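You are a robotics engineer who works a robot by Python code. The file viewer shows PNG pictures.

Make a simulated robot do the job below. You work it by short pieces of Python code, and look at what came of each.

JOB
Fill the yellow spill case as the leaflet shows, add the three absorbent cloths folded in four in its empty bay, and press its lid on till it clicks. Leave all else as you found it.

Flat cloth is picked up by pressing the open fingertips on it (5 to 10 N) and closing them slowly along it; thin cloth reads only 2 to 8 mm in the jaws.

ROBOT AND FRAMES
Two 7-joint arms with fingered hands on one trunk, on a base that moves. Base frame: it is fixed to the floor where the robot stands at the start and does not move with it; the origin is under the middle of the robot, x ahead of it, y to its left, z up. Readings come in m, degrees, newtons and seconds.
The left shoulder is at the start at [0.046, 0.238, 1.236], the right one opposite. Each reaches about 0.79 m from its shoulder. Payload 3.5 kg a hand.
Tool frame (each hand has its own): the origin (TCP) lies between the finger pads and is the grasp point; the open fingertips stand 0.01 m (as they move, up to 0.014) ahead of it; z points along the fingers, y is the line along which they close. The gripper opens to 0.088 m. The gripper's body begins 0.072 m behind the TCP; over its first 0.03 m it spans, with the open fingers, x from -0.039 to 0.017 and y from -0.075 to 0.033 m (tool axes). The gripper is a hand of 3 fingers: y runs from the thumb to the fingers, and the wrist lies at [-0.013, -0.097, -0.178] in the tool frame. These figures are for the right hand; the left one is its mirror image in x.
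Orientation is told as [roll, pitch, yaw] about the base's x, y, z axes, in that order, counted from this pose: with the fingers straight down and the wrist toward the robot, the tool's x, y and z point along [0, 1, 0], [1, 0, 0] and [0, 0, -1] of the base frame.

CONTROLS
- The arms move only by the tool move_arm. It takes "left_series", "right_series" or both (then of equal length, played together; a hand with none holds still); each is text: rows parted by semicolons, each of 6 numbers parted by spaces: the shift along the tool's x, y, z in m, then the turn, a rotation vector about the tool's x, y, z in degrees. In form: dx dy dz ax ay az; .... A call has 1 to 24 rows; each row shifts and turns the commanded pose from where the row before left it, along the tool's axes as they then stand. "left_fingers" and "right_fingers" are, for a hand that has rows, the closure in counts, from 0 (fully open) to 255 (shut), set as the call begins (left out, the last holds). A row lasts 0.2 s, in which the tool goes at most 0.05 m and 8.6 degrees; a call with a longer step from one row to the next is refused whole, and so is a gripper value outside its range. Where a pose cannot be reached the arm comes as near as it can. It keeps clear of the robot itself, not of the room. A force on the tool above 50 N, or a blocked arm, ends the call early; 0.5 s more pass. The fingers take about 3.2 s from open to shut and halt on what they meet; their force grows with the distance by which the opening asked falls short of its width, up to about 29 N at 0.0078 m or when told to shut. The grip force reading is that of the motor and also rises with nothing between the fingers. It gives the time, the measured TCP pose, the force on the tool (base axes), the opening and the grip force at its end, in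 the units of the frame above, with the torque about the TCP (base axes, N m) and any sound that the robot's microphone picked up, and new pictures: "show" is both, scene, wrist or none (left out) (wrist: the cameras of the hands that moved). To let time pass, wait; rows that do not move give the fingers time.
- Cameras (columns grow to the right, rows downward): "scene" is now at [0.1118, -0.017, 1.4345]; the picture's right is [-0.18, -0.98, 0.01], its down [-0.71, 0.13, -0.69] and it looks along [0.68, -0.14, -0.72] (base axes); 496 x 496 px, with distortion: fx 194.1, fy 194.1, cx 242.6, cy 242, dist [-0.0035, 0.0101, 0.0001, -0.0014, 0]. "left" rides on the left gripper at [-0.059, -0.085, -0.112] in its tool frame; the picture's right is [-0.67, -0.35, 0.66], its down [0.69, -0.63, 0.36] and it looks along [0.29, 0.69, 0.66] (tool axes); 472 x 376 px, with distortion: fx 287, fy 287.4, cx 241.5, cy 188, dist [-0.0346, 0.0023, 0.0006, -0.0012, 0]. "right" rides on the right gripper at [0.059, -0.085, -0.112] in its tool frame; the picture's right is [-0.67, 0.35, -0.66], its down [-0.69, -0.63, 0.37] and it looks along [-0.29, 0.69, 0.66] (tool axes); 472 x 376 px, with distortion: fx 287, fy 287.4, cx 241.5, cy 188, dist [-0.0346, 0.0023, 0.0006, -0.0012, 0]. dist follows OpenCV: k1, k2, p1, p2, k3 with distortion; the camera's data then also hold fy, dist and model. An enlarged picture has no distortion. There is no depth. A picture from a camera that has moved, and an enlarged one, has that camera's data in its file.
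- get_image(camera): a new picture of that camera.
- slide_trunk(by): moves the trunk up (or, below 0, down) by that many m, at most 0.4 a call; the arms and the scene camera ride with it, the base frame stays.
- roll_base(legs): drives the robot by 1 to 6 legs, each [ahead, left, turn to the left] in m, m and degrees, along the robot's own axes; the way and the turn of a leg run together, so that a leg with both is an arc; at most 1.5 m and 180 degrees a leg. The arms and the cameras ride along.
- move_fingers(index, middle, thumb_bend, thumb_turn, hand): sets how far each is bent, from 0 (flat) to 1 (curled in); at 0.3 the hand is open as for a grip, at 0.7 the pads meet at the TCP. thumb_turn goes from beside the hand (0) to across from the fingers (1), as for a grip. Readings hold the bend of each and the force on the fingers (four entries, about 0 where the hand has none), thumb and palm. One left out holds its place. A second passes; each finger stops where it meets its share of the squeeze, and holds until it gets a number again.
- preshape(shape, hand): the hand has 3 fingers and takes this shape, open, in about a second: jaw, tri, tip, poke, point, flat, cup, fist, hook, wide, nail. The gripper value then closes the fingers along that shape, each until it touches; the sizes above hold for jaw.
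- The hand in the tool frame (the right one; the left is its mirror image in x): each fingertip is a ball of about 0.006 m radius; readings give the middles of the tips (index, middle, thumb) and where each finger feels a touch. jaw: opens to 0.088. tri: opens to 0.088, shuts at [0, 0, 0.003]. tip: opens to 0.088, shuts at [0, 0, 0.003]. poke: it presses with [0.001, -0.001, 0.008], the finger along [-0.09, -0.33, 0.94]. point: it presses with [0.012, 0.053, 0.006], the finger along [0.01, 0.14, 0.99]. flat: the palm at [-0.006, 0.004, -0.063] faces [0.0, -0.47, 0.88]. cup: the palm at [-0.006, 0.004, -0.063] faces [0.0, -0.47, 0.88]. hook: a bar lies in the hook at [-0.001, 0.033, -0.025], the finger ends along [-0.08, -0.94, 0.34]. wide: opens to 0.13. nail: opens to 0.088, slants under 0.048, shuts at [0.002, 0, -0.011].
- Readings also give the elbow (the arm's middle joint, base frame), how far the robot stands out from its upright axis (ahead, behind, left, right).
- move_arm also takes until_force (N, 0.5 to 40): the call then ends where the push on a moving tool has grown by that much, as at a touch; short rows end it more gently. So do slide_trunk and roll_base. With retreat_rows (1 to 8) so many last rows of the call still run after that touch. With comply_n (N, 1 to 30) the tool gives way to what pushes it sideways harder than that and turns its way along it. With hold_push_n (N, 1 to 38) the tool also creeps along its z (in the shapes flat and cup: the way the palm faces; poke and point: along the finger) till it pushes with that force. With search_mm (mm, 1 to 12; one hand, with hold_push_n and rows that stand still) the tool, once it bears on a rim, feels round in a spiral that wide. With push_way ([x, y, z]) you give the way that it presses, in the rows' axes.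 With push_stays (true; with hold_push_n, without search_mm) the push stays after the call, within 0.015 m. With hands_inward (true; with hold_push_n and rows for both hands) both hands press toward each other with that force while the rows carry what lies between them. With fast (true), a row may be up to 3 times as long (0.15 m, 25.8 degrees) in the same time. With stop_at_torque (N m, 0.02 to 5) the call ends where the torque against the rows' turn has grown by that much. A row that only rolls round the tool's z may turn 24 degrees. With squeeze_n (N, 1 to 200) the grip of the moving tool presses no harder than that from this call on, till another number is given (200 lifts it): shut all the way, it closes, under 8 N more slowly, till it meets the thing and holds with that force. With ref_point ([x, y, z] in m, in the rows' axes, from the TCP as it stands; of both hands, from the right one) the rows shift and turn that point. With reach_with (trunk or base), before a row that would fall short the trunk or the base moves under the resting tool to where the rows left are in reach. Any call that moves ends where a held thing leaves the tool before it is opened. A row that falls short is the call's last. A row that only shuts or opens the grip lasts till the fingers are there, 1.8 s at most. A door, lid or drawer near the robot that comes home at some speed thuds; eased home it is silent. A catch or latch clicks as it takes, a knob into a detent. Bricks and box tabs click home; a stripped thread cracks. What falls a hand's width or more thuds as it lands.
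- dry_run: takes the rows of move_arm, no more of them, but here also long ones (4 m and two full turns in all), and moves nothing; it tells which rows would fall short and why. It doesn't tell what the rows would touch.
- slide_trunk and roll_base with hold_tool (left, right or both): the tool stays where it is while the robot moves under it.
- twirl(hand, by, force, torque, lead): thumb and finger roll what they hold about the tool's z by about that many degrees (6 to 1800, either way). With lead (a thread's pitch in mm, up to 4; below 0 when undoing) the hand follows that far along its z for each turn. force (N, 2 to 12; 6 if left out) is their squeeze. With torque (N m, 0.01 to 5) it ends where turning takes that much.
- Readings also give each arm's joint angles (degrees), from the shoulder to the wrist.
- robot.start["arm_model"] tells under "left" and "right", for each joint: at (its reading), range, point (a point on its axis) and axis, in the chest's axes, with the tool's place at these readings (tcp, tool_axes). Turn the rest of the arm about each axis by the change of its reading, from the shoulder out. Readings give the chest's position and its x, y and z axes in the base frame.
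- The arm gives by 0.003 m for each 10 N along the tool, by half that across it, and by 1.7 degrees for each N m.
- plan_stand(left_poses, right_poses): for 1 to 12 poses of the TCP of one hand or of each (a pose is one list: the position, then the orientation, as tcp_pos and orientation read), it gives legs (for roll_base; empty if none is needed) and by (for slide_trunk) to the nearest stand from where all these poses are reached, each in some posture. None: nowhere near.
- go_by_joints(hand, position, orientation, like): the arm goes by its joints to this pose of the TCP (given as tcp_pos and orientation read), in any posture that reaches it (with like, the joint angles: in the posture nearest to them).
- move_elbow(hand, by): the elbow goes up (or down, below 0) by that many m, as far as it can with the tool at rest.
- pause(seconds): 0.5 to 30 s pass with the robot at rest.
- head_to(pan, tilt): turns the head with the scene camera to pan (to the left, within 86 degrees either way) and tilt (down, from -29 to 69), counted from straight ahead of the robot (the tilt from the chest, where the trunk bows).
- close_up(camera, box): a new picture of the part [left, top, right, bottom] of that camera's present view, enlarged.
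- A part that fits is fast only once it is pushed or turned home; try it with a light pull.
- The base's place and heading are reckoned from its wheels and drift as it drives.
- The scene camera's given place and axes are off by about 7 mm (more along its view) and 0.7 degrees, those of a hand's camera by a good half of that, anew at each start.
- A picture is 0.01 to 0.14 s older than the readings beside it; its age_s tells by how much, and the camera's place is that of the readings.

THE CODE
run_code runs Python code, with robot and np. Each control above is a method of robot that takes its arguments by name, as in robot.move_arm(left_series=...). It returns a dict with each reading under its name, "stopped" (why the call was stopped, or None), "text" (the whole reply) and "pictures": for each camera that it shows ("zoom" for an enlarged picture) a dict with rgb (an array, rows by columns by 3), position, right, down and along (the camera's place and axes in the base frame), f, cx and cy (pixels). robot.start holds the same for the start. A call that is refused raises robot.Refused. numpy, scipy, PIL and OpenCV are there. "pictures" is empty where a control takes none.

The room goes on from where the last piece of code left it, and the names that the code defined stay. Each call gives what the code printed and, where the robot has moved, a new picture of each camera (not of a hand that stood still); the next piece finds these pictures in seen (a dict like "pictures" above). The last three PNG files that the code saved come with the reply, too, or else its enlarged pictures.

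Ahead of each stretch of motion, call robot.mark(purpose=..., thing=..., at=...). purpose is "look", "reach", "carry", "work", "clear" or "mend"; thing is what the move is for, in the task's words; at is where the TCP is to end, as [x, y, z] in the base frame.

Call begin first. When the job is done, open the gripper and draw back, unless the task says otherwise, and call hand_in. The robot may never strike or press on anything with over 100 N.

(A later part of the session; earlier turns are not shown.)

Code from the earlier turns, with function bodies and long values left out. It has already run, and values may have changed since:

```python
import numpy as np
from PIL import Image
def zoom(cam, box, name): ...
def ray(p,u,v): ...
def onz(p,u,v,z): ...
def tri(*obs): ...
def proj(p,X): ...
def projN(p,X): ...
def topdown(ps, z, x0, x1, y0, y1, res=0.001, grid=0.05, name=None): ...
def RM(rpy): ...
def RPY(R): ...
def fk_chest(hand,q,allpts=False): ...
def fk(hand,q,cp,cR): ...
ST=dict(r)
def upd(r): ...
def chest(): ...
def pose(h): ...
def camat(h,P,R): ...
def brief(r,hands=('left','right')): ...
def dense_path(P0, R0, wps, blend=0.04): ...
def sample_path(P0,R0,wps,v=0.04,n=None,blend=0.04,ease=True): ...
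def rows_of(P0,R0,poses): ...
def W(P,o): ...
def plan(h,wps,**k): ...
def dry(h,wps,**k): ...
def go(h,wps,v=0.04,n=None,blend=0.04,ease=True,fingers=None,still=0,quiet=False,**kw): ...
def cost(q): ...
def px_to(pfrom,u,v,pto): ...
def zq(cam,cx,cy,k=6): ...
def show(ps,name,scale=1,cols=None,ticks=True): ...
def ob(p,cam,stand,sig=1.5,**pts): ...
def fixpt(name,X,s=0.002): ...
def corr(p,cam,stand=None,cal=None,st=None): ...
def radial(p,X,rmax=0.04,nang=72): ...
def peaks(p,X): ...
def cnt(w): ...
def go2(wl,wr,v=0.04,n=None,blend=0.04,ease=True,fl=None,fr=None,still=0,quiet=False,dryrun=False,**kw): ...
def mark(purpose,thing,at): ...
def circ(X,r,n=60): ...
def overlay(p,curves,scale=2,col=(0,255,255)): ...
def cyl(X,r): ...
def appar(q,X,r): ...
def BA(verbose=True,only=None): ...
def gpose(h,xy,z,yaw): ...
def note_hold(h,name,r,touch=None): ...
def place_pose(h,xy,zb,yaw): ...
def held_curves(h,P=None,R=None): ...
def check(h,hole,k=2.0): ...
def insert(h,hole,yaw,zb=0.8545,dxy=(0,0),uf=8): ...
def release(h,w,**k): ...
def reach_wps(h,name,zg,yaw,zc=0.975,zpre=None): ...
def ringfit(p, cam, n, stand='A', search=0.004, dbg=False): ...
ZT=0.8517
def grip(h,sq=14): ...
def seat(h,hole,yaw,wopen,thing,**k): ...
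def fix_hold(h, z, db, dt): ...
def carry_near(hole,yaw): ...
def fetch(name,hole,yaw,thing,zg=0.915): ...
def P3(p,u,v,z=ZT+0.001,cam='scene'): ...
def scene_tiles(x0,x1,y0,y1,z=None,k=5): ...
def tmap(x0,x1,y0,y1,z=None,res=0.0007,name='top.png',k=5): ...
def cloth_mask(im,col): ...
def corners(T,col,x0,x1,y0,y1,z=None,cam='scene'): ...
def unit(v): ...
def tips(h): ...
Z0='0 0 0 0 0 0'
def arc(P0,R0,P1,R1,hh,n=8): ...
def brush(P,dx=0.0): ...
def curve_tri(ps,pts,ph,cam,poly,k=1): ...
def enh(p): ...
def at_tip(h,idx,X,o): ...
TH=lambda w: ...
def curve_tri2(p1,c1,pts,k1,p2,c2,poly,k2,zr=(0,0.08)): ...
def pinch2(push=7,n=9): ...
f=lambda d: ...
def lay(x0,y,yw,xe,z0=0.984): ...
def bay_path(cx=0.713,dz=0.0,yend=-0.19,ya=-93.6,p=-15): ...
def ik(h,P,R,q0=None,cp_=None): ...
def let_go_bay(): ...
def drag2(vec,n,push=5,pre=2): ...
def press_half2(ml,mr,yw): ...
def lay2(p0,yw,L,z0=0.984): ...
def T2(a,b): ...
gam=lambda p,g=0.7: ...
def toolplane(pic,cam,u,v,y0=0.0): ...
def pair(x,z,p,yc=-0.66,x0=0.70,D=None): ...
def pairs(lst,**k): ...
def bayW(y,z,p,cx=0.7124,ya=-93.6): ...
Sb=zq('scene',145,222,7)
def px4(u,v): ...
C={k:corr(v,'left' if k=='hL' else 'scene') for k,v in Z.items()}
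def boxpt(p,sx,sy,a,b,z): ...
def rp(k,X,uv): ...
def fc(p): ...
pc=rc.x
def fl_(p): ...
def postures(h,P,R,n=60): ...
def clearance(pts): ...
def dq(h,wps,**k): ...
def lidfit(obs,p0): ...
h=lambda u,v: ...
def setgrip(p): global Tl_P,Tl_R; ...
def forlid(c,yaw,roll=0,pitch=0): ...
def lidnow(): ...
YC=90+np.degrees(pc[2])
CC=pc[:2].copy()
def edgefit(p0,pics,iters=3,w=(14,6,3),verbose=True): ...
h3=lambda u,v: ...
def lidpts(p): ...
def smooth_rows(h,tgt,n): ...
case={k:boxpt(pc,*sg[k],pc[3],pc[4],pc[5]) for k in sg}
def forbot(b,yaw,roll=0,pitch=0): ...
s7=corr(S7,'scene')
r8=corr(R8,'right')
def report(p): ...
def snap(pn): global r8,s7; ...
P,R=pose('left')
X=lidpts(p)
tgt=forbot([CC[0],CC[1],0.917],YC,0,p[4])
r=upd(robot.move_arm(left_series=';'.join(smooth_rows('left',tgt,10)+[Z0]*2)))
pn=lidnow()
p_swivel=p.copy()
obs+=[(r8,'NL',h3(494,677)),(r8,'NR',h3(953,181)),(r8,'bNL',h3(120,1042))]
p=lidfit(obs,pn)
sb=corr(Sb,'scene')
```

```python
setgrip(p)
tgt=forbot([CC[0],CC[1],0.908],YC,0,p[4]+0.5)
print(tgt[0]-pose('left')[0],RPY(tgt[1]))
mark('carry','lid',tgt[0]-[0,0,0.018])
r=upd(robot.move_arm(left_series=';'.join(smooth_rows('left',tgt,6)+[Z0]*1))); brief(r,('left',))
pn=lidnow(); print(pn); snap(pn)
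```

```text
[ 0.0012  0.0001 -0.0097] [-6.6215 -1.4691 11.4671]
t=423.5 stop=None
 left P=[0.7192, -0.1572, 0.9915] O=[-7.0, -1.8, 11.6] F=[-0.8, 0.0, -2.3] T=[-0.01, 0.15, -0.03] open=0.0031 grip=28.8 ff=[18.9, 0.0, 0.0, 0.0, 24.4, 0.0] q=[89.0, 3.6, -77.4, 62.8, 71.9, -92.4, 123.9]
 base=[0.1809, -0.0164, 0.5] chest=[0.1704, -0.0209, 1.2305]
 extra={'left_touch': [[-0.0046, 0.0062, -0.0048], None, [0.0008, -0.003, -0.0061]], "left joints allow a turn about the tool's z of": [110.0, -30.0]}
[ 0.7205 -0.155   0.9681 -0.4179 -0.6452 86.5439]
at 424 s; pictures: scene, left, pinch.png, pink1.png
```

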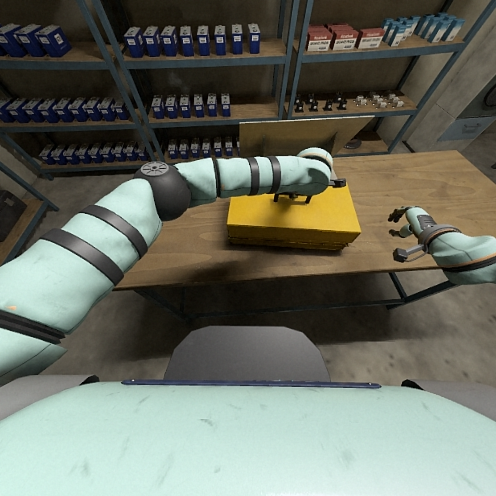

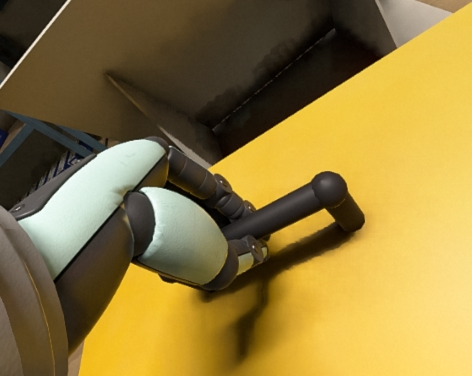

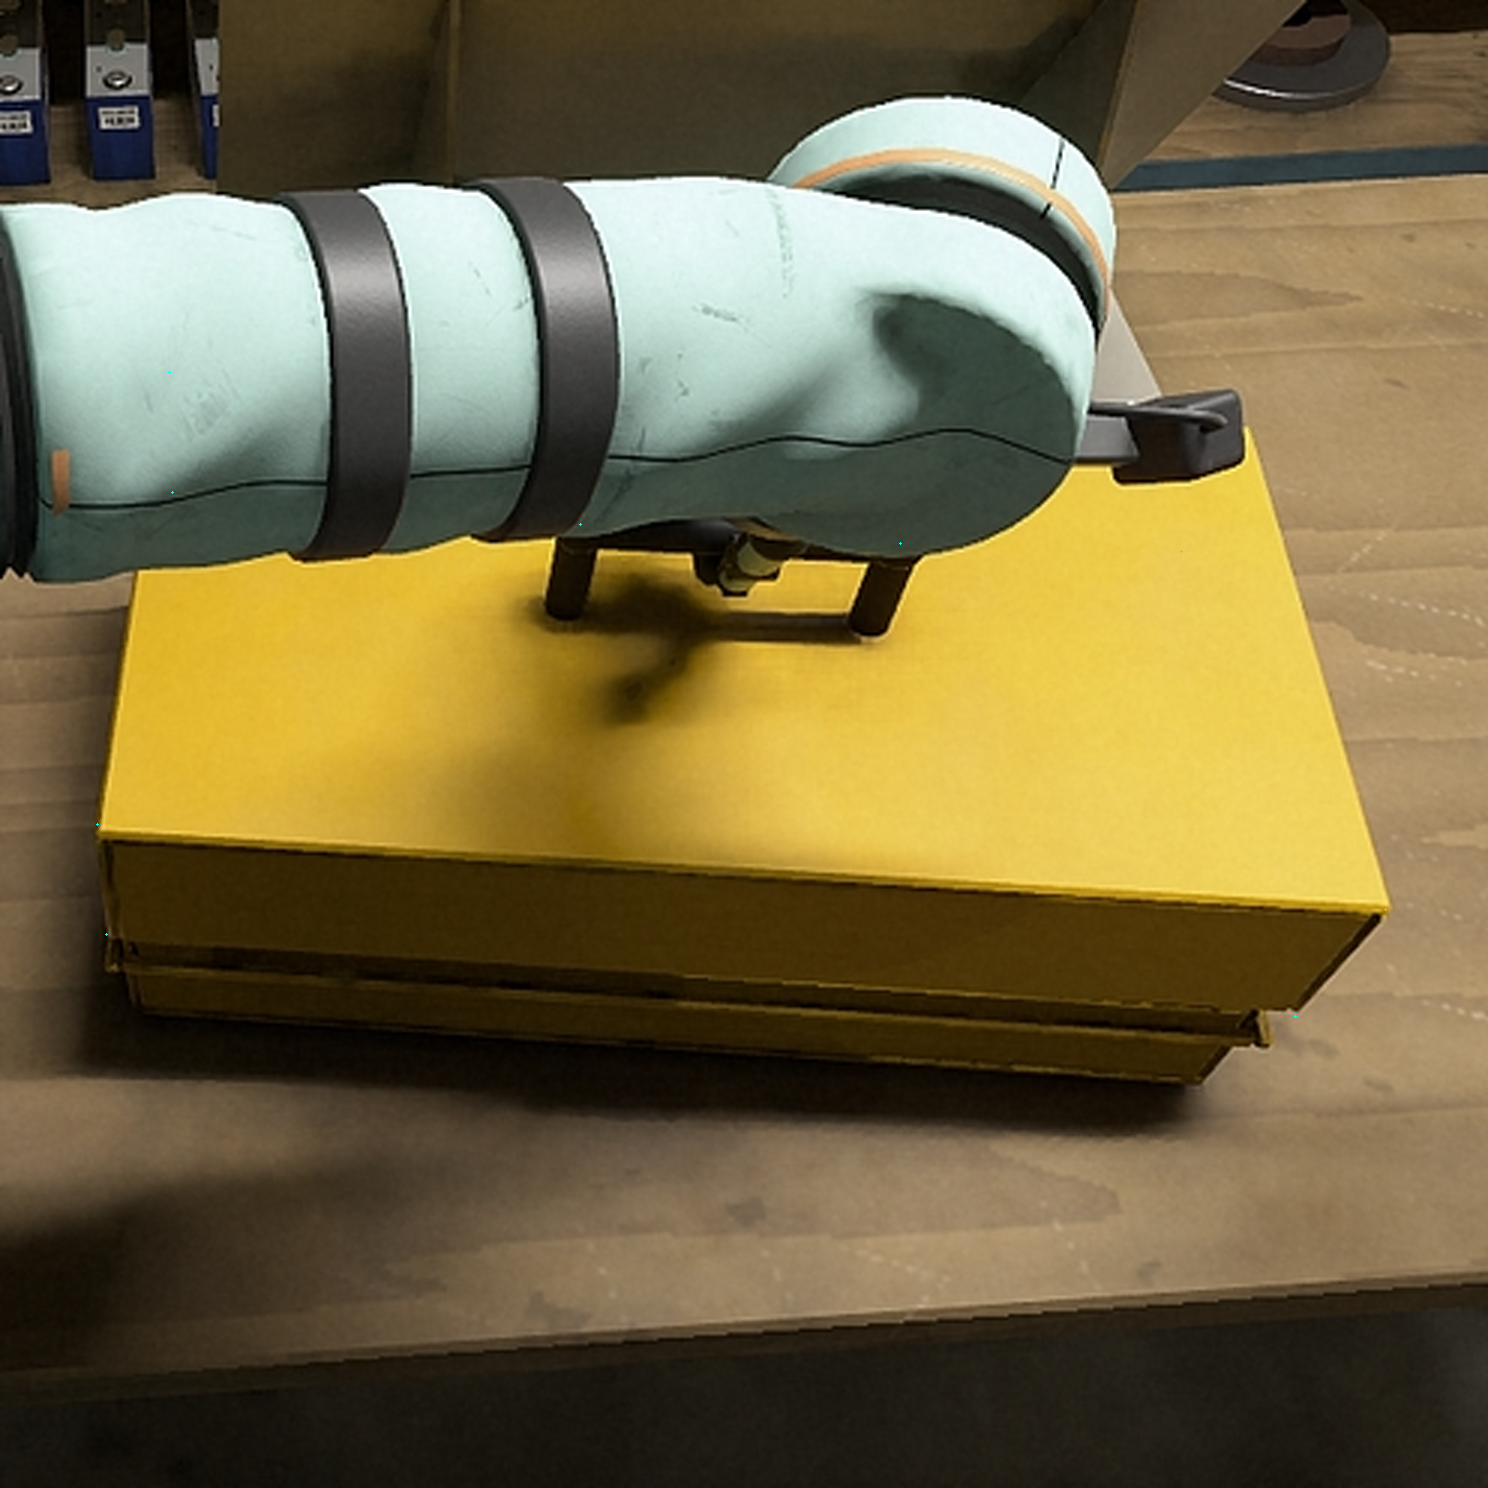

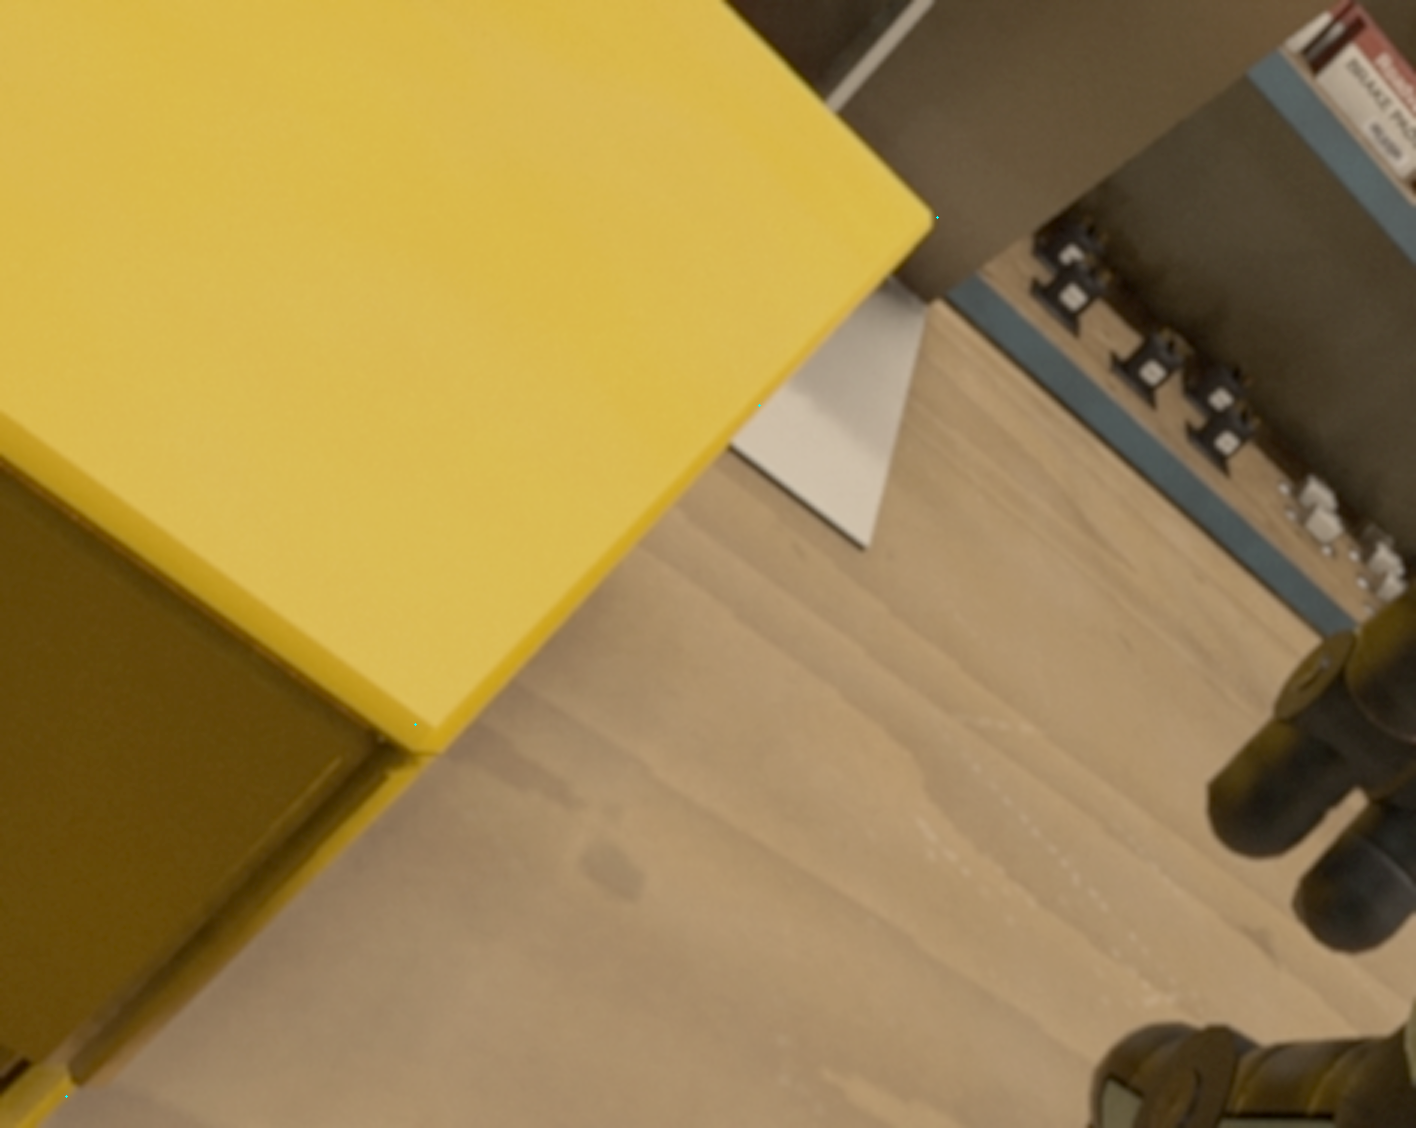

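```python
obs=[(s7,k,h3(*uv)) for k,uv in dict(FL=(102,828),NL=(1386,906),NR=(1247,428),bFL=(111,939),bNL=(1292,1013)).items()]
obs+=[(r8,'NL',h3(435,729)),(r8,'NR',h3(932,214)),(r8,'bNL',h3(76,1088))]
p=lidfit(obs,pn); report(p)
A1=zq('scene',232,236,18); A2=zq('scene',348,243,18)
cb=np.array([boxpt(pc,-1,sy,pc[3]+0.0013,pc[4]+0.0013,ZT) for sy in (1,-1)]+list(case.values())+list(lidpts(p).values()))
show([(255*(overlay(corr(a,'scene'),[cb],scale=2)/255.)**0.55).astype(np.uint8) for a in (A1,A2)],'pinch.png')
```

```text
lid [ 0.7207 -0.1552  0.9677] [-0.69 -0.81 87.05] res mm [-0.5  0.1 -0.4  0.3 -0.7  0.3 -0.9 -0.5  0.9 -0.1 -0.7  0.2  0.6  0.1  1.1  0.5]
  near-left  dx -1.2 dy -1.9 z 0.9096
  far-left   dx -1.3 dy 0.4 z 0.9122
  near-right dx 3.1 dy -1.8 z 0.9041
  far-right  dx 3.1 dy 0.5 z 0.9067
at 424 s; pictures: pinch.png
```

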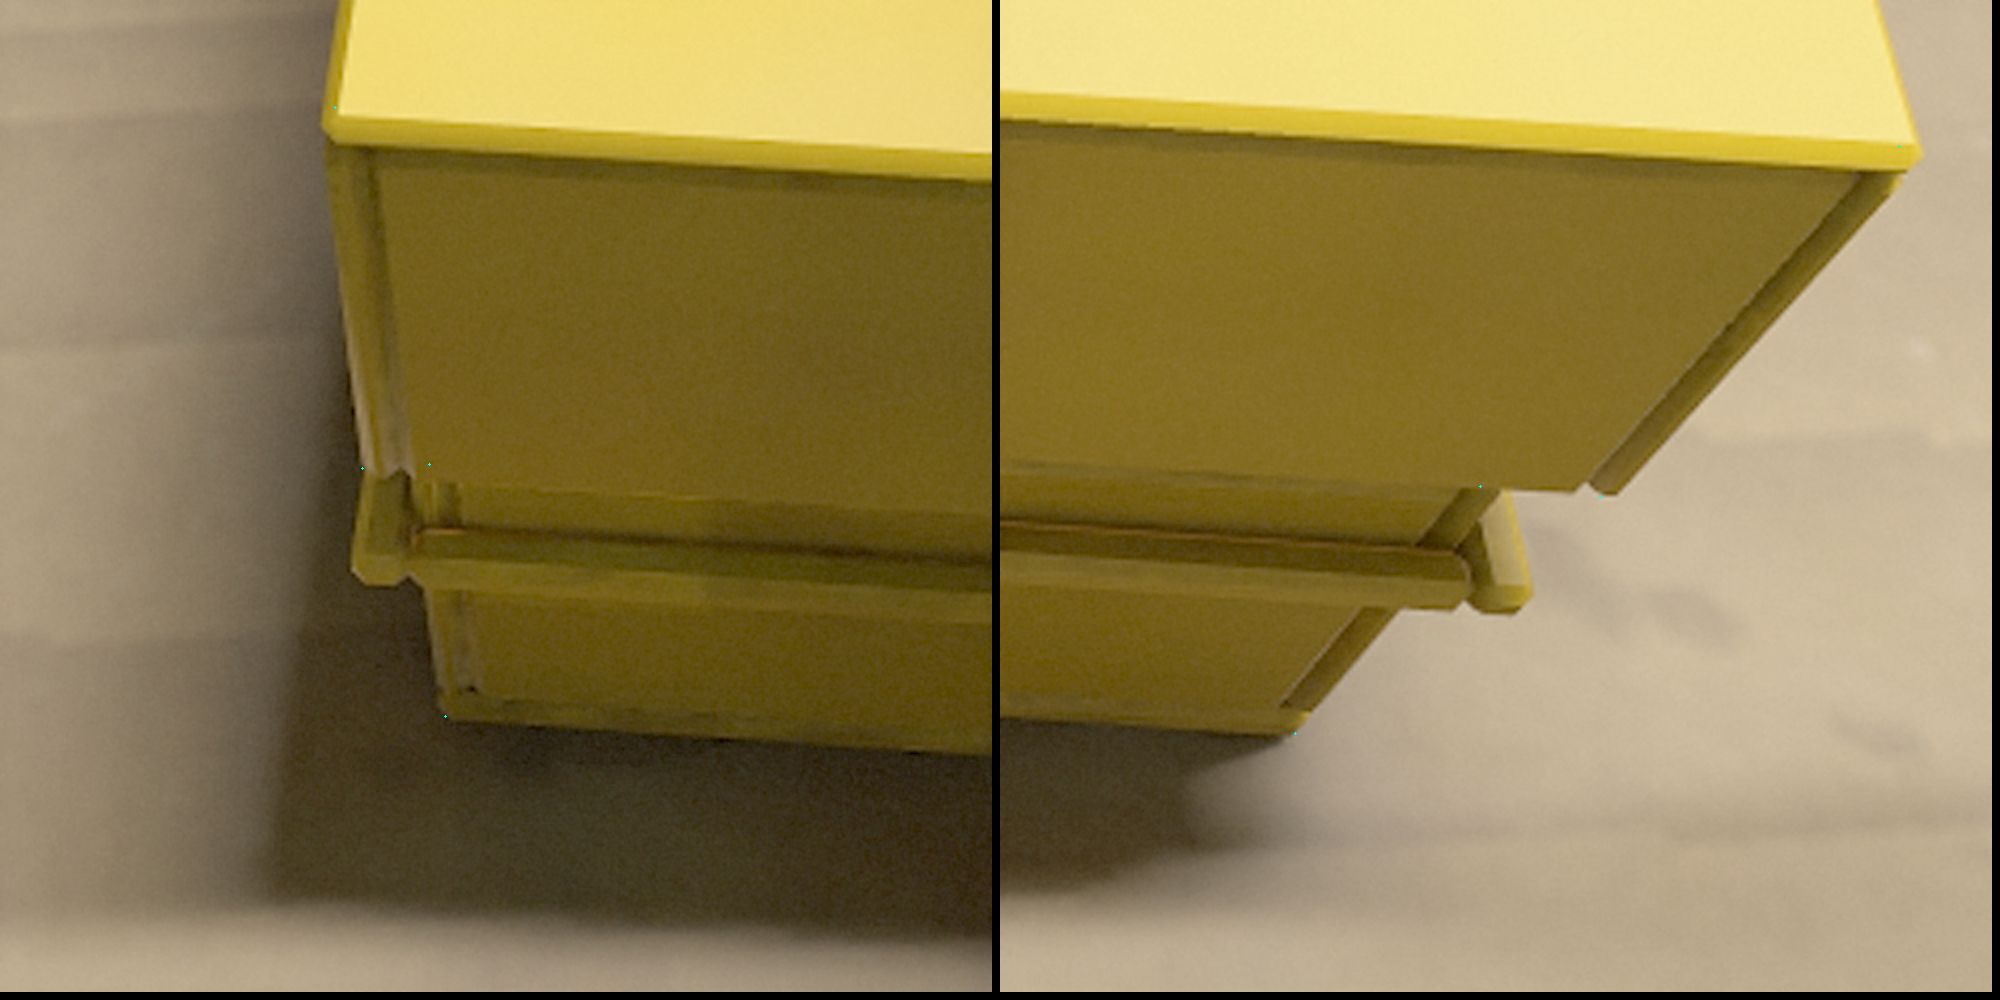

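```python
setgrip(p)
t1=forbot([CC[0],CC[1]+0.0006,0.9068],YC-0.05,-0.2,p[4]+0.2)
rows=smooth_rows('left',t1,4)+[Z0]
dn=t1[1].T@np.array([0,0,-1.])
for d in (0.002,0.003,0.004,0.004,0.003,0.002): rows.append('%.5f %.5f %.5f 0 0 0'%tuple(dn*d))
r=upd(robot.move_arm(left_series=';'.join(rows+[Z0]*2),until_force=10)); brief(r,('left',)); print(r['text'][:600])
pn=lidnow(); print(pn); snap(pn)
```

```text
t=426.6 stop=None
 left P=[0.719, -0.1551, 0.9724] O=[-6.9, -1.3, 11.1] F=[-2.0, 1.6, -0.5] T=[-0.28, 0.05, -0.05] open=0.0 grip=28.8 ff=[2.9, 0.0, 0.1, 0.0, 4.1, 0.0] q=[87.8, 3.2, -79.4, 61.6, 70.9, -89.3, 122.9]
 base=[0.1809, -0.0164, 0.5] chest=[0.1699, -0.021, 1.2305]
 extra={'left_mean force': [-2.01, 0.74, -0.23], 'left_touch': [[-0.0057, 0.0078, -0.02], None, [0.0004, -0.0032, -0.0201]], 'right_mean force': [-2.35, -0.99, -0.3], "left joints allow a turn about the tool's z of": [110.0, -30.0]}
t: 426.6
left_tcp_pos: [0.719, -0.1551, 0.9724]
left_orientation: [-6.9, -1.3, 11.1]
left_ft_force: [-2.0, 1.6, -0.5]
left_mean force: [-2.01, 0.74, -0.23]
left_wrist_torque: [-0.28, 0.05, -0.05]
left_opening: 0.0
left_grip_force: 28.8
left_shape: jaw
left_bend: [0.73, 0.72, 0.72, 1.0]
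left_finger forces: [2.9, 0.0, 0.1, 0.0, 4.1, 0.0]
left_fingertips: [[-0.0039, -0.0007, 0.0003], [0.0111, 0.002, 0.0007], [0.0025, 0.0, -0.0006]]
left_touch: [[-0.0057, 0.0078, -0.02], -, [0.0004, -0.0032, -0.0201]]
left_joint angles: [87.8, 3.2, -79.4, 61.6, 70.9, -89.3, 122.9]
left_elbow: [0.509, 0.126, 1.194]
[ 0.7203 -0.1531  0.9485 -0.1849 -0.7795 86.5489]
at 427 s; pictures: scene, left, pinch.png, pink1.png
```

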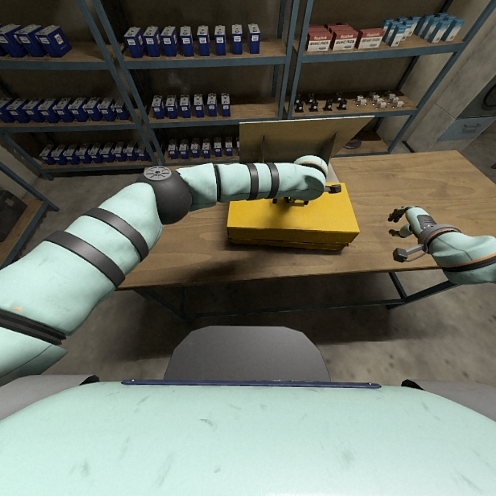

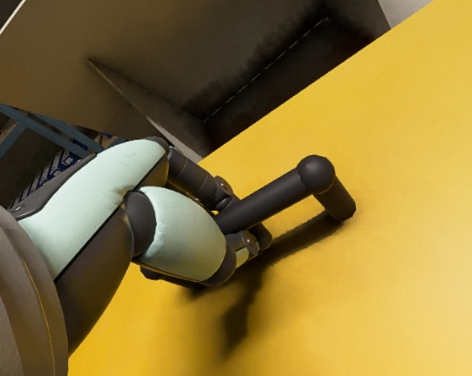

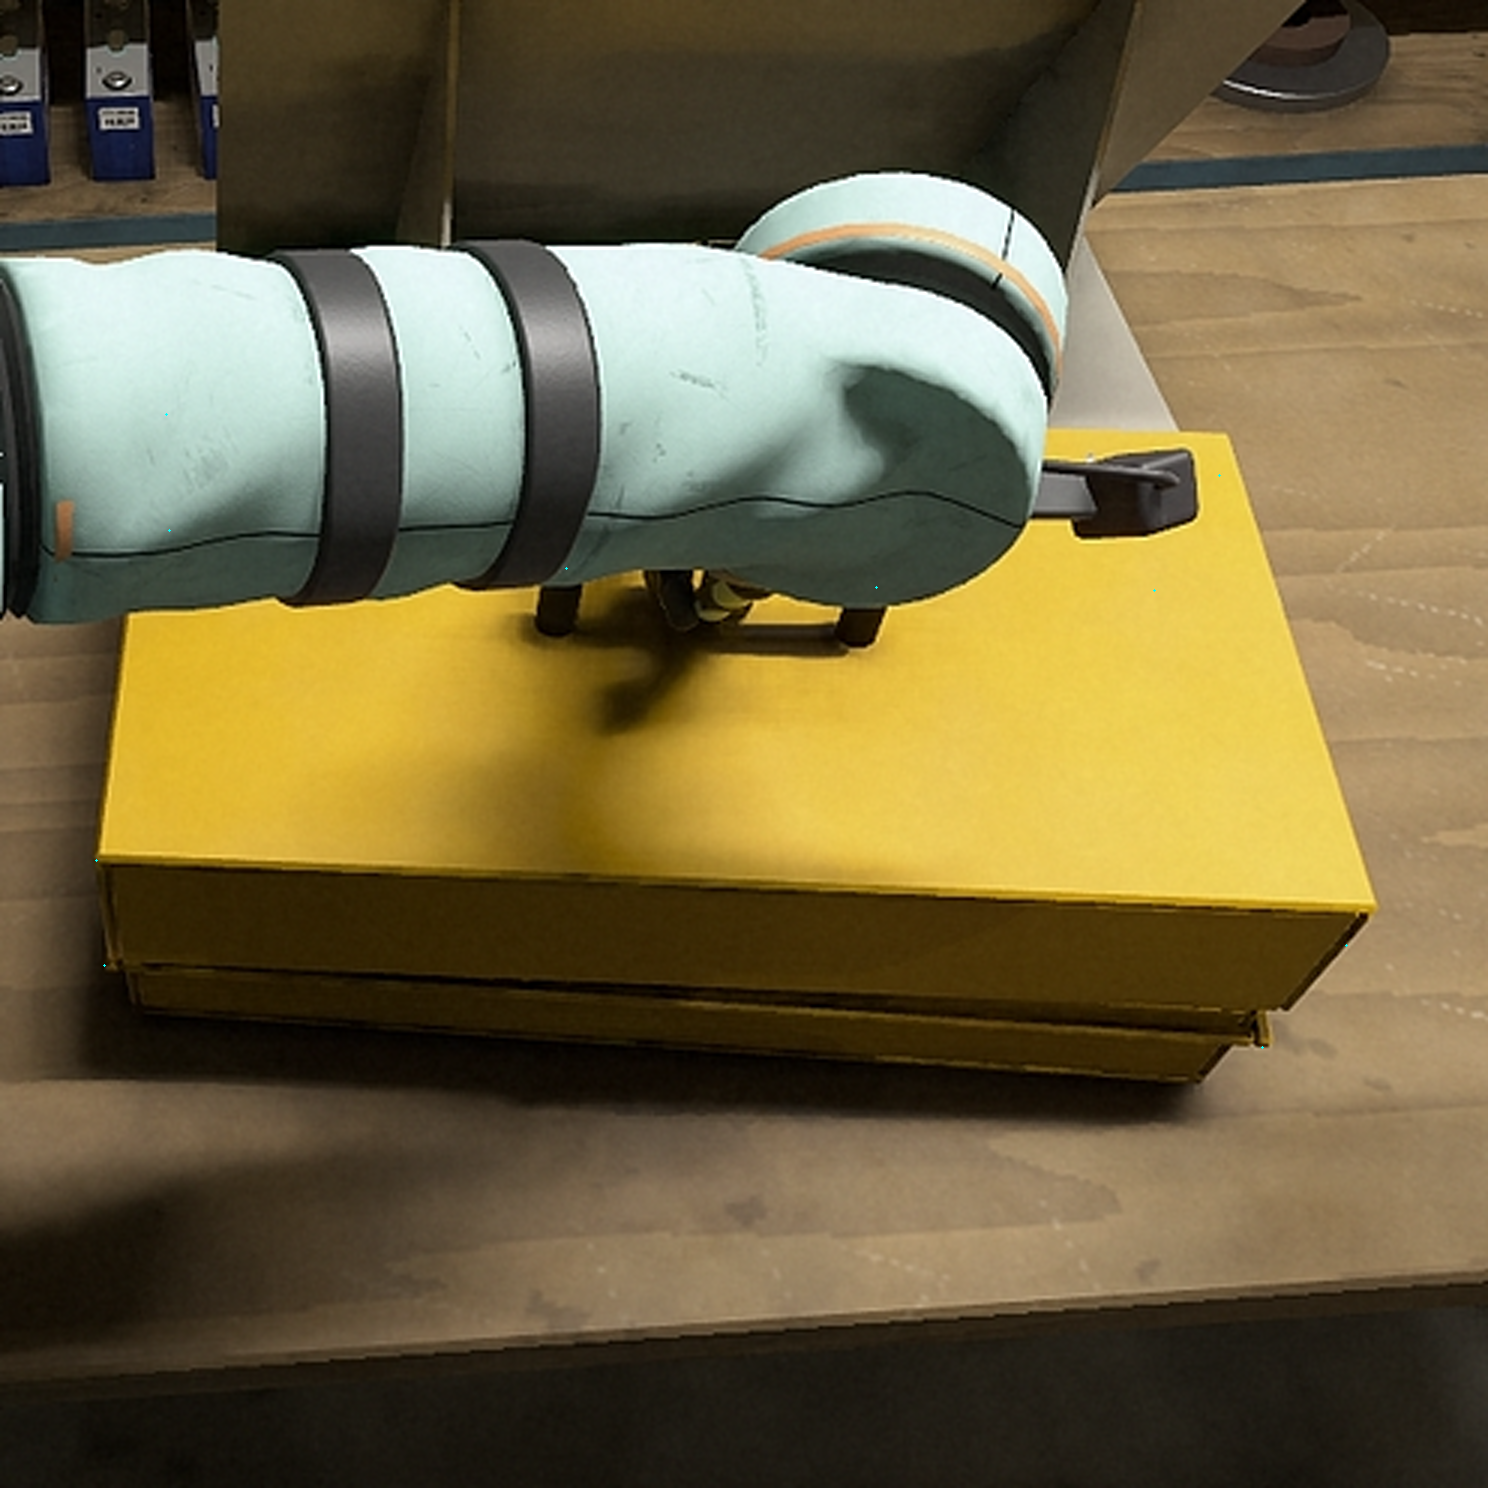

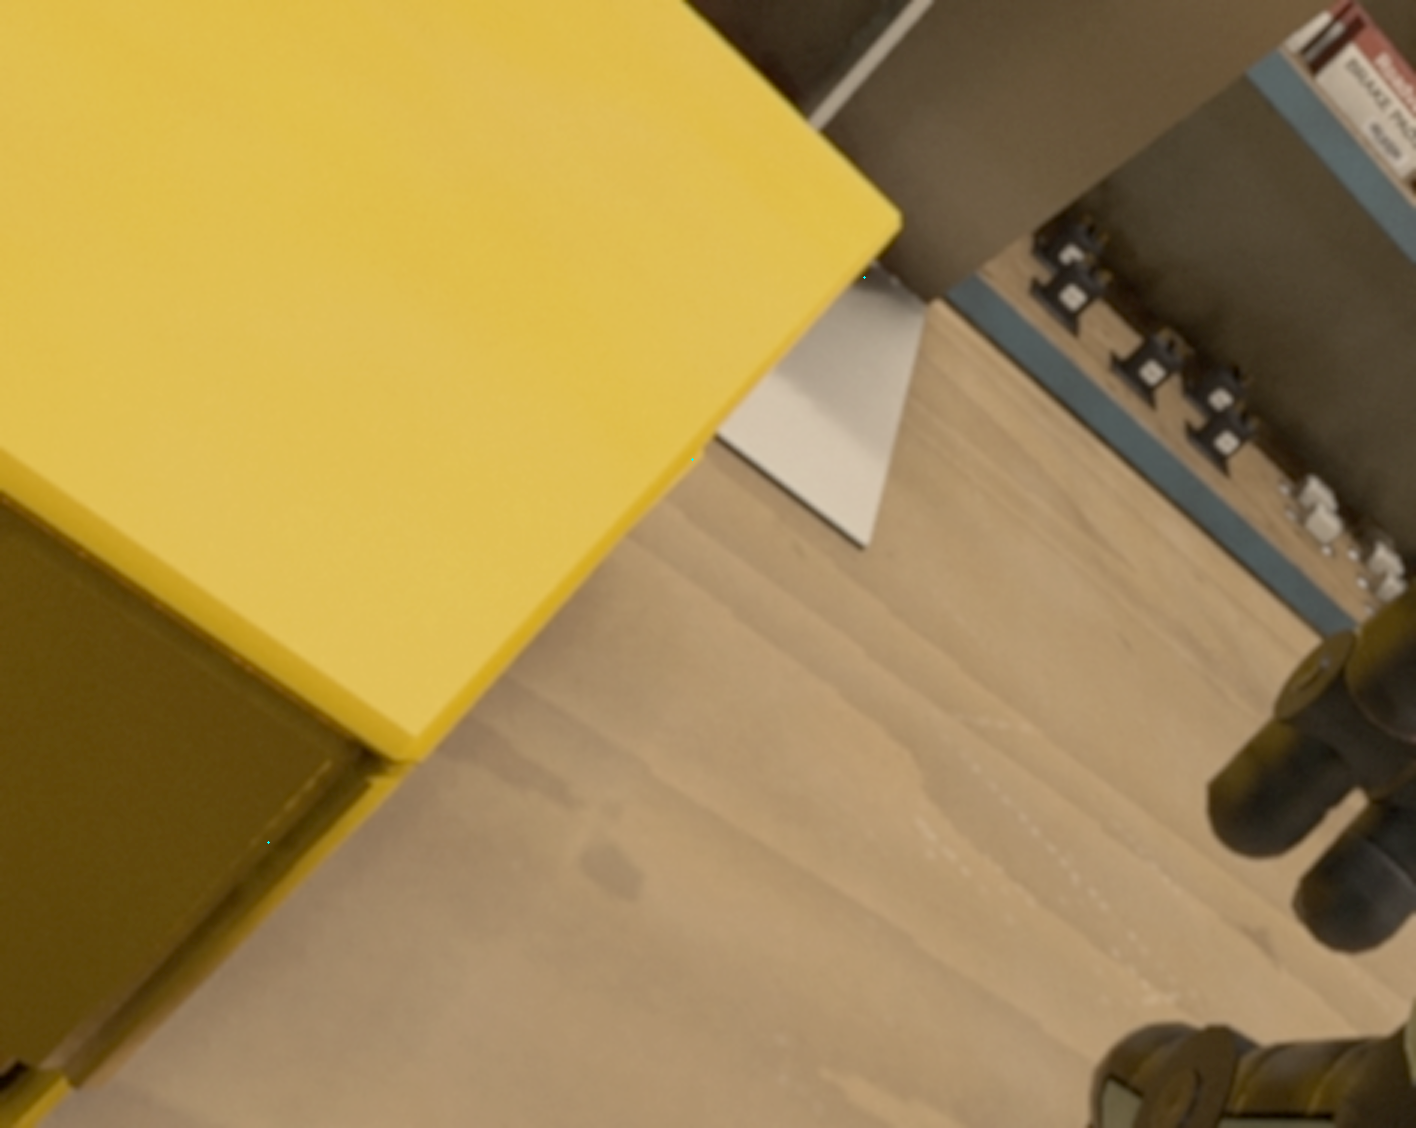

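```python
obs=[(s7,k,h3(*uv)) for k,uv in dict(FL=(98,853),NL=(1373,904),NR=(1227,435),bFL=(107,960),bNL=(1284,1010)).items()]
obs+=[(r8,'NL',h3(416,738)),(r8,'NR',h3(900,213)),(r8,'bNL',h3(78,1089))]
p=lidfit(obs,pn); report(p)
A1=zq('scene',232,238,22); A2=zq('scene',348,243,22)
cb=np.array([boxpt(pc,-1,sy,pc[3]+0.0013,pc[4]+0.0013,ZT) for sy in (1,-1)]+list(case.values())+list(lidpts(p).values()))
show([(255*(overlay(corr(a,'scene'),[cb],scale=2)/255.)**0.55).astype(np.uint8) for a in (A1,A2)],'pinch.png')
A3=zq('right',25,270,5); Image.fromarray((255*(overlay(corr(A3,'right'),[cb],scale=3)/255.)**0.55).astype(np.uint8)).save('pink1.png')
```

```text
lid [ 0.7205 -0.1526  0.9613] [-0.28 -0.32 88.06] res mm [ 0.1 -0.4 -0.2  0.5 -1.3 -0.4  0.3 -0.1  0.7  0.6 -0.5 -0.5  0.8  0.   0.3  0.3]
  near-left  dx -5.5 dy -1.8 z 0.9023
  far-left   dx -5.6 dy 4.2 z 0.9034
  near-right dx 5.7 dy -1.6 z 0.9002
  far-right  dx 5.6 dy 4.4 z 0.9012
at 427 s; pictures: pinch.png, pink1.png
```

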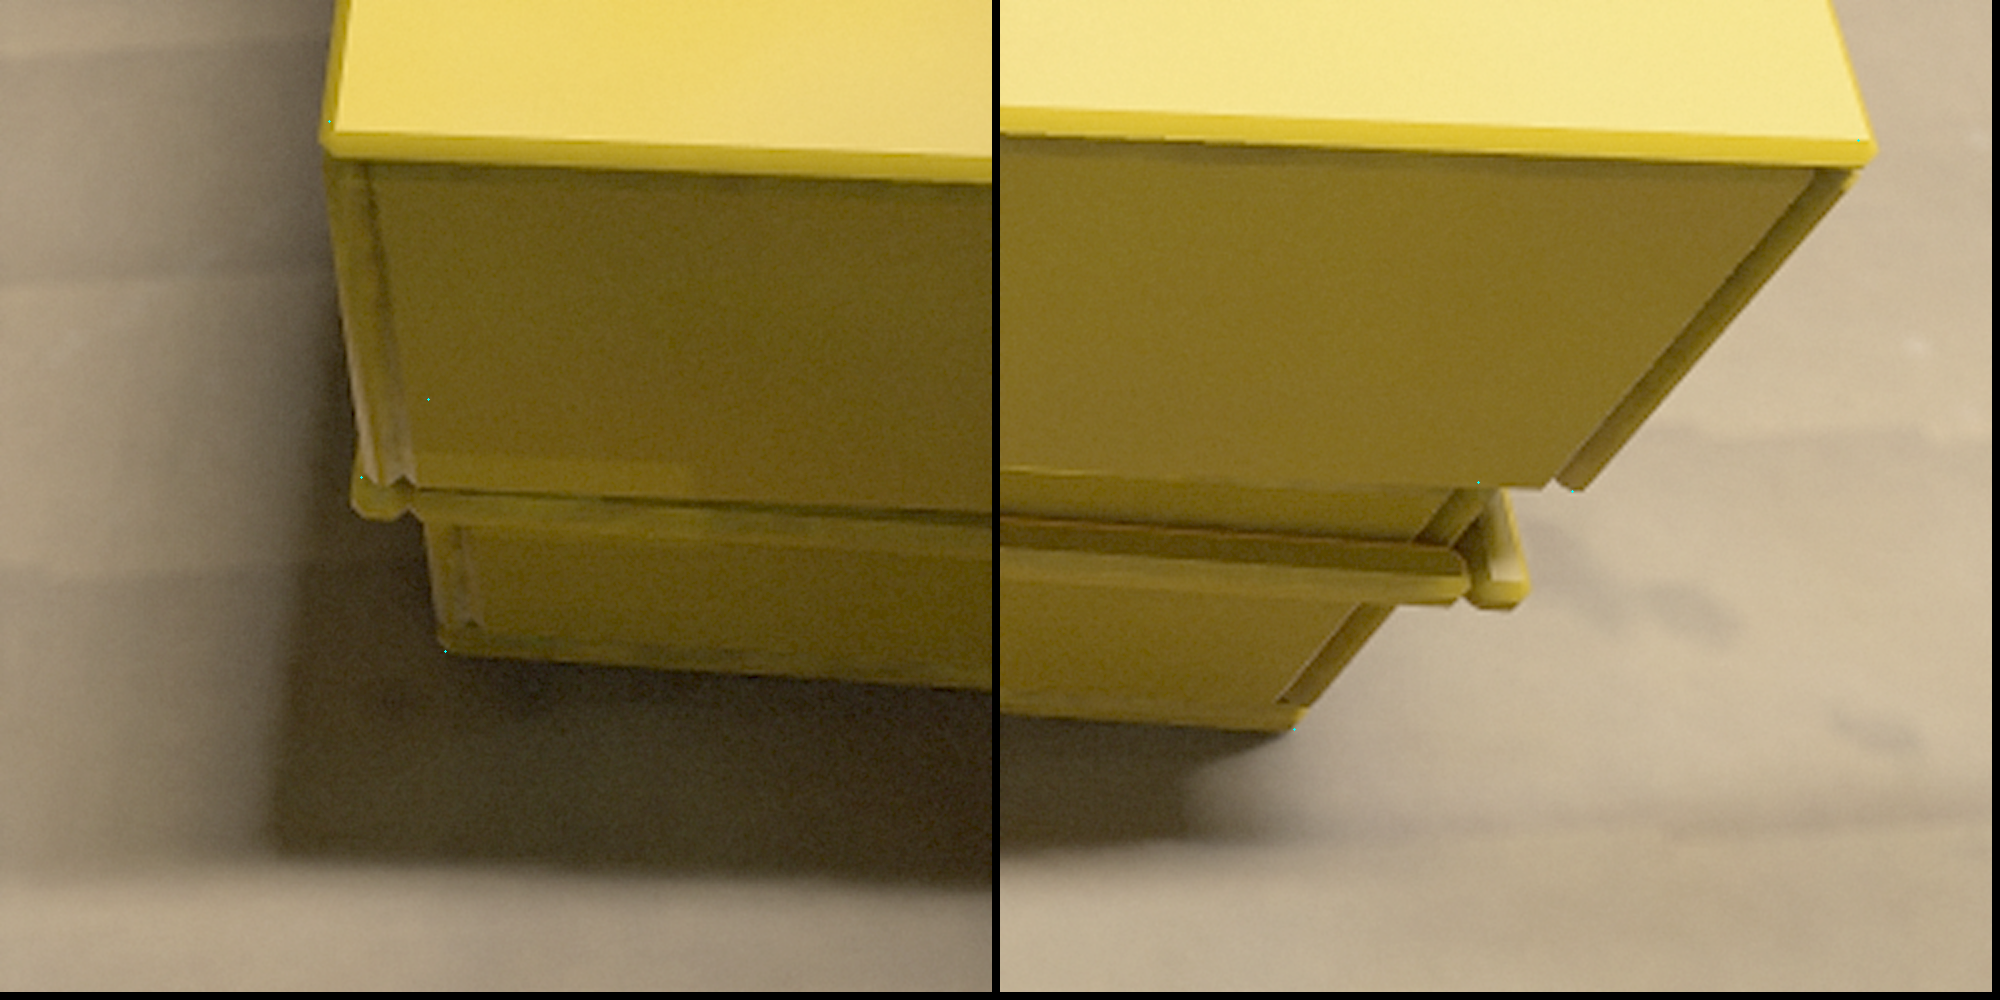

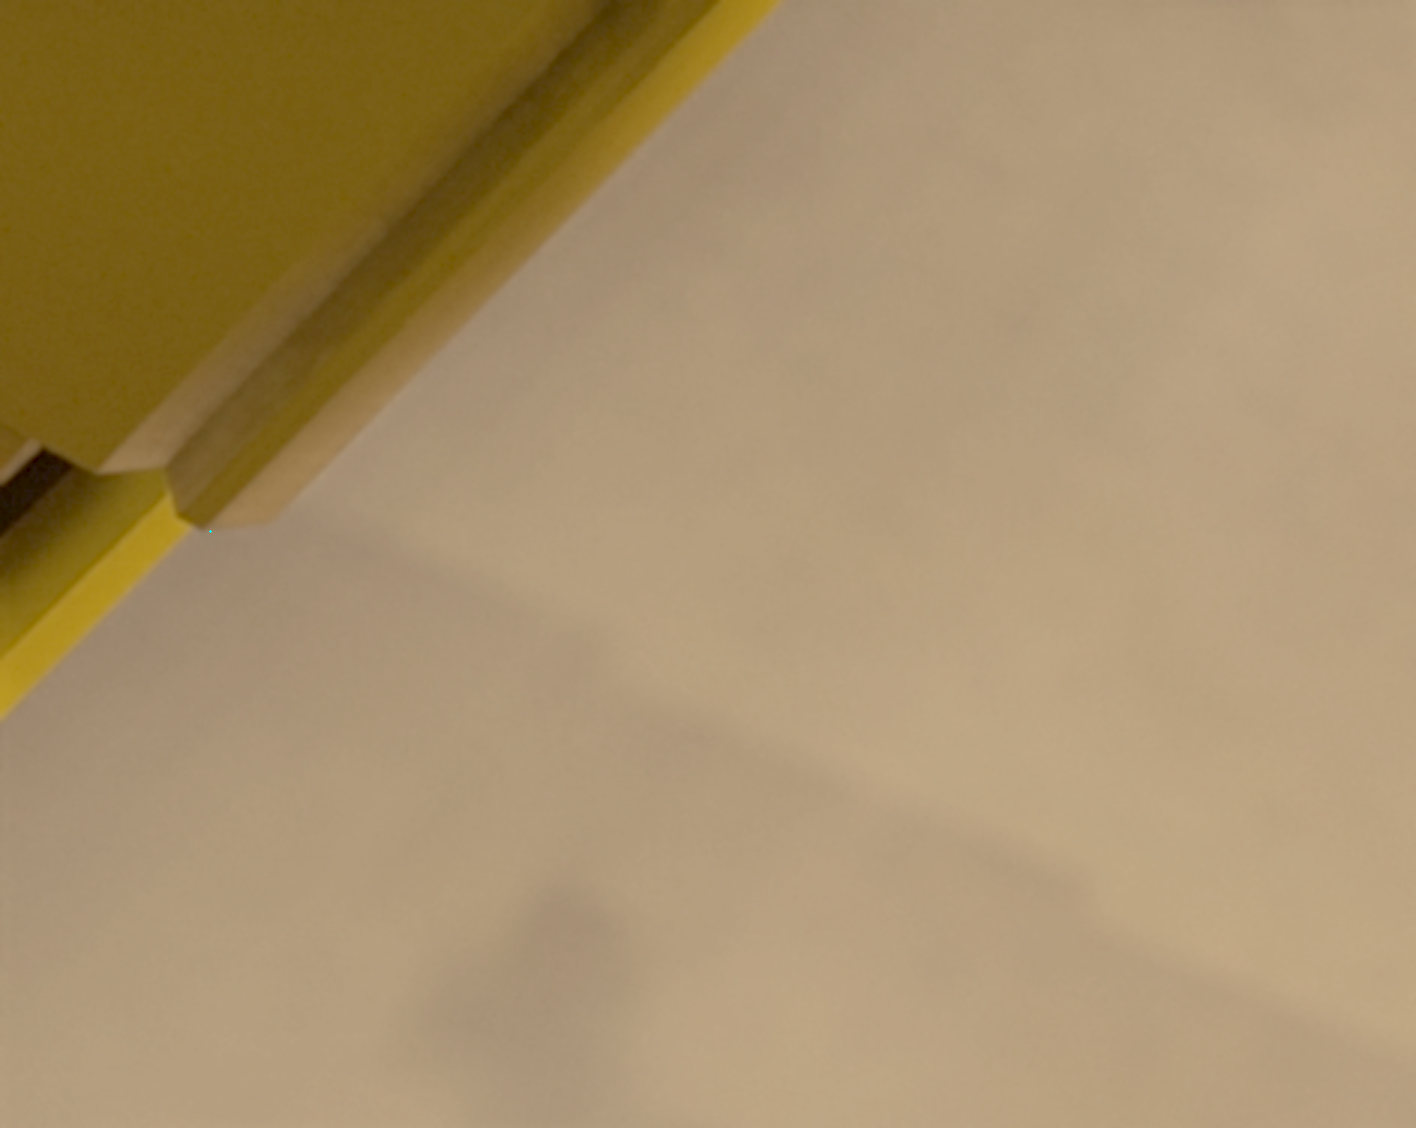

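```python
print(seen['left']['position'])
pr_=np.array([0.712,-0.319])
for yr in (55,45,35):
    wr=[W([0.655,-0.375,1.012],[0,-12,yr*0.5]),W([*pr_,0.995],[0,0,yr]),W([*pr_,0.975],[0,0,yr]),W([pr_[0]-0.006,pr_[1],0.95],[0,0,yr])]
    print(yr,dq('right',wr), wr[2][0]+wr[2][1]@[0.059,-0.085,-0.112])
```

```text
[ 0.6415 -0.2163  1.0899]
55 every row is in reach [ 0.6149 -0.3548  1.087 ]
45 every row is in reach [ 0.6102 -0.3374  1.087 ]
35 every row is in reach [ 0.6085 -0.3194  1.087 ]
at 427 s; pictures: scene
```

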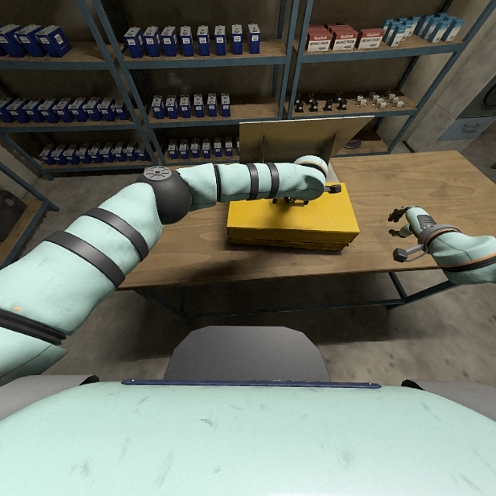

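```python
yr=45
mark('reach','lid',[*pr_,0.97])
r=go('right',[W([0.655,-0.375,1.012],[0,-12,yr*0.5]),W([*pr_,0.995],[0,0,yr]),W([*pr_,0.973],[0,0,yr])],v=0.03,blend=0.015,still=1)
mark('work','lid',[pr_[0]-0.006,pr_[1],0.96])
r=upd(robot.move_arm(right_series=';'.join([Z0]*3),hold_push_n=5)); brief(r,('right',))
P,R=pose('right'); d=R.T@np.array([-0.998,0.0625,0])*0.0011
r=upd(robot.move_arm(right_series=';'.join(['%.5f %.5f %.5f 0 0 0'%tuple(d)]*6+[Z0]*2),hold_push_n=5)); brief(r); print([l for l in r['text'].split('\n') if 'sound' in l.lower() or 'click' in l.lower()])
pn=np.r_[CC,0.9495,0,0,YC]; snap(pn)
```

```text
t=430.1 stop=None
 right P=[0.712, -0.3189, 0.9727] O=[0.0, -0.1, 44.9] F=[-0.9, -0.4, 0.0] T=[-0.12, -0.19, 0.18] open=0.0223 grip=0.1 ff=[0.0, 0.1, 0.1, 0.1, 0.0, 0.0] q=[86.8, 76.3, -105.4, 91.7, 132.3, -30.0, -26.4]
 base=[0.1809, -0.0164, 0.5] chest=[0.1712, -0.0207, 1.2306]
 extra={'left_touch': [[-0.0057, 0.008, -0.0199], None, [-0.0011, -0.0042, -0.0204]], "right joints allow a turn about the tool's z of": [10.0, -130.0]}
t=431.2 stop=None
 right P=[0.7123, -0.3194, 0.9695] O=[-0.1, -0.1, 44.8] F=[-1.9, -2.2, 4.4] T=[-0.13, 0.04, 0.2] open=0.0209 grip=9.2 ff=[0.1, 0.0, 0.0, 0.1, 4.6, 0.0] q=[86.2, 75.9, -105.1, 91.1, 132.3, -29.9, -26.7]
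 base=[0.1809, -0.0164, 0.5] chest=[0.1704, -0.0204, 1.2307]
 extra={'left_mean force': [-1.0, 1.28, -0.68], 'left_touch': [[-0.0066, 0.0083, -0.02], None, [-0.0004, -0.0043, -0.02]], 'right_mean force': [-0.79, -0.93, 1.79], 'right_touch': [None, None, [0.0025, -0.0181, 0.0087]], "right joints allow a turn about the tool's z of": [10.0, -230.0]}
t=433.3 stop=None
 left P=[0.719, -0.1547, 0.9721] O=[-6.9, -1.2, 11.1] F=[-1.6, 2.4, -0.7] T=[-0.17, 0.13, -0.07] open=0.0 grip=29.5 ff=[8.9, 0.0, 0.0, 0.0, 9.0, 0.1] q=[87.8, 3.1, -79.4, 61.6, 70.9, -89.4, 122.9]
 right P=[0.7064, -0.3191, 0.9701] O=[-0.2, 0.1, 44.9] F=[-0.1, -2.2, 3.4] T=[0.0, -0.03, 0.19] open=0.0209 grip=0.1 ff=[0.1, 0.0, 0.1, 0.0, 4.7, 0.0] q=[86.7, 76.8, -105.8, 92.8, 130.9, -29.2, -25.7]
 base=[0.1809, -0.0164, 0.5] chest=[0.1704, -0.0203, 1.2306]
 extra={'left_mean force': [-1.15, 1.76, -0.96], 'left_touch': [[-0.0066, 0.0081, -0.0198], None, [-0.0001, -0.0039, -0.0201]], 'right_mean force': [0.3, -1.58, 5.64], 'right_touch': [None, None, [0.0021, -0.0206, 0.0103]], "right joints allow a turn about the tool's z of": [10.0, -110.0]}
[]
at 433 s; pictures: scene, right, pinch.png, pink1.png
```

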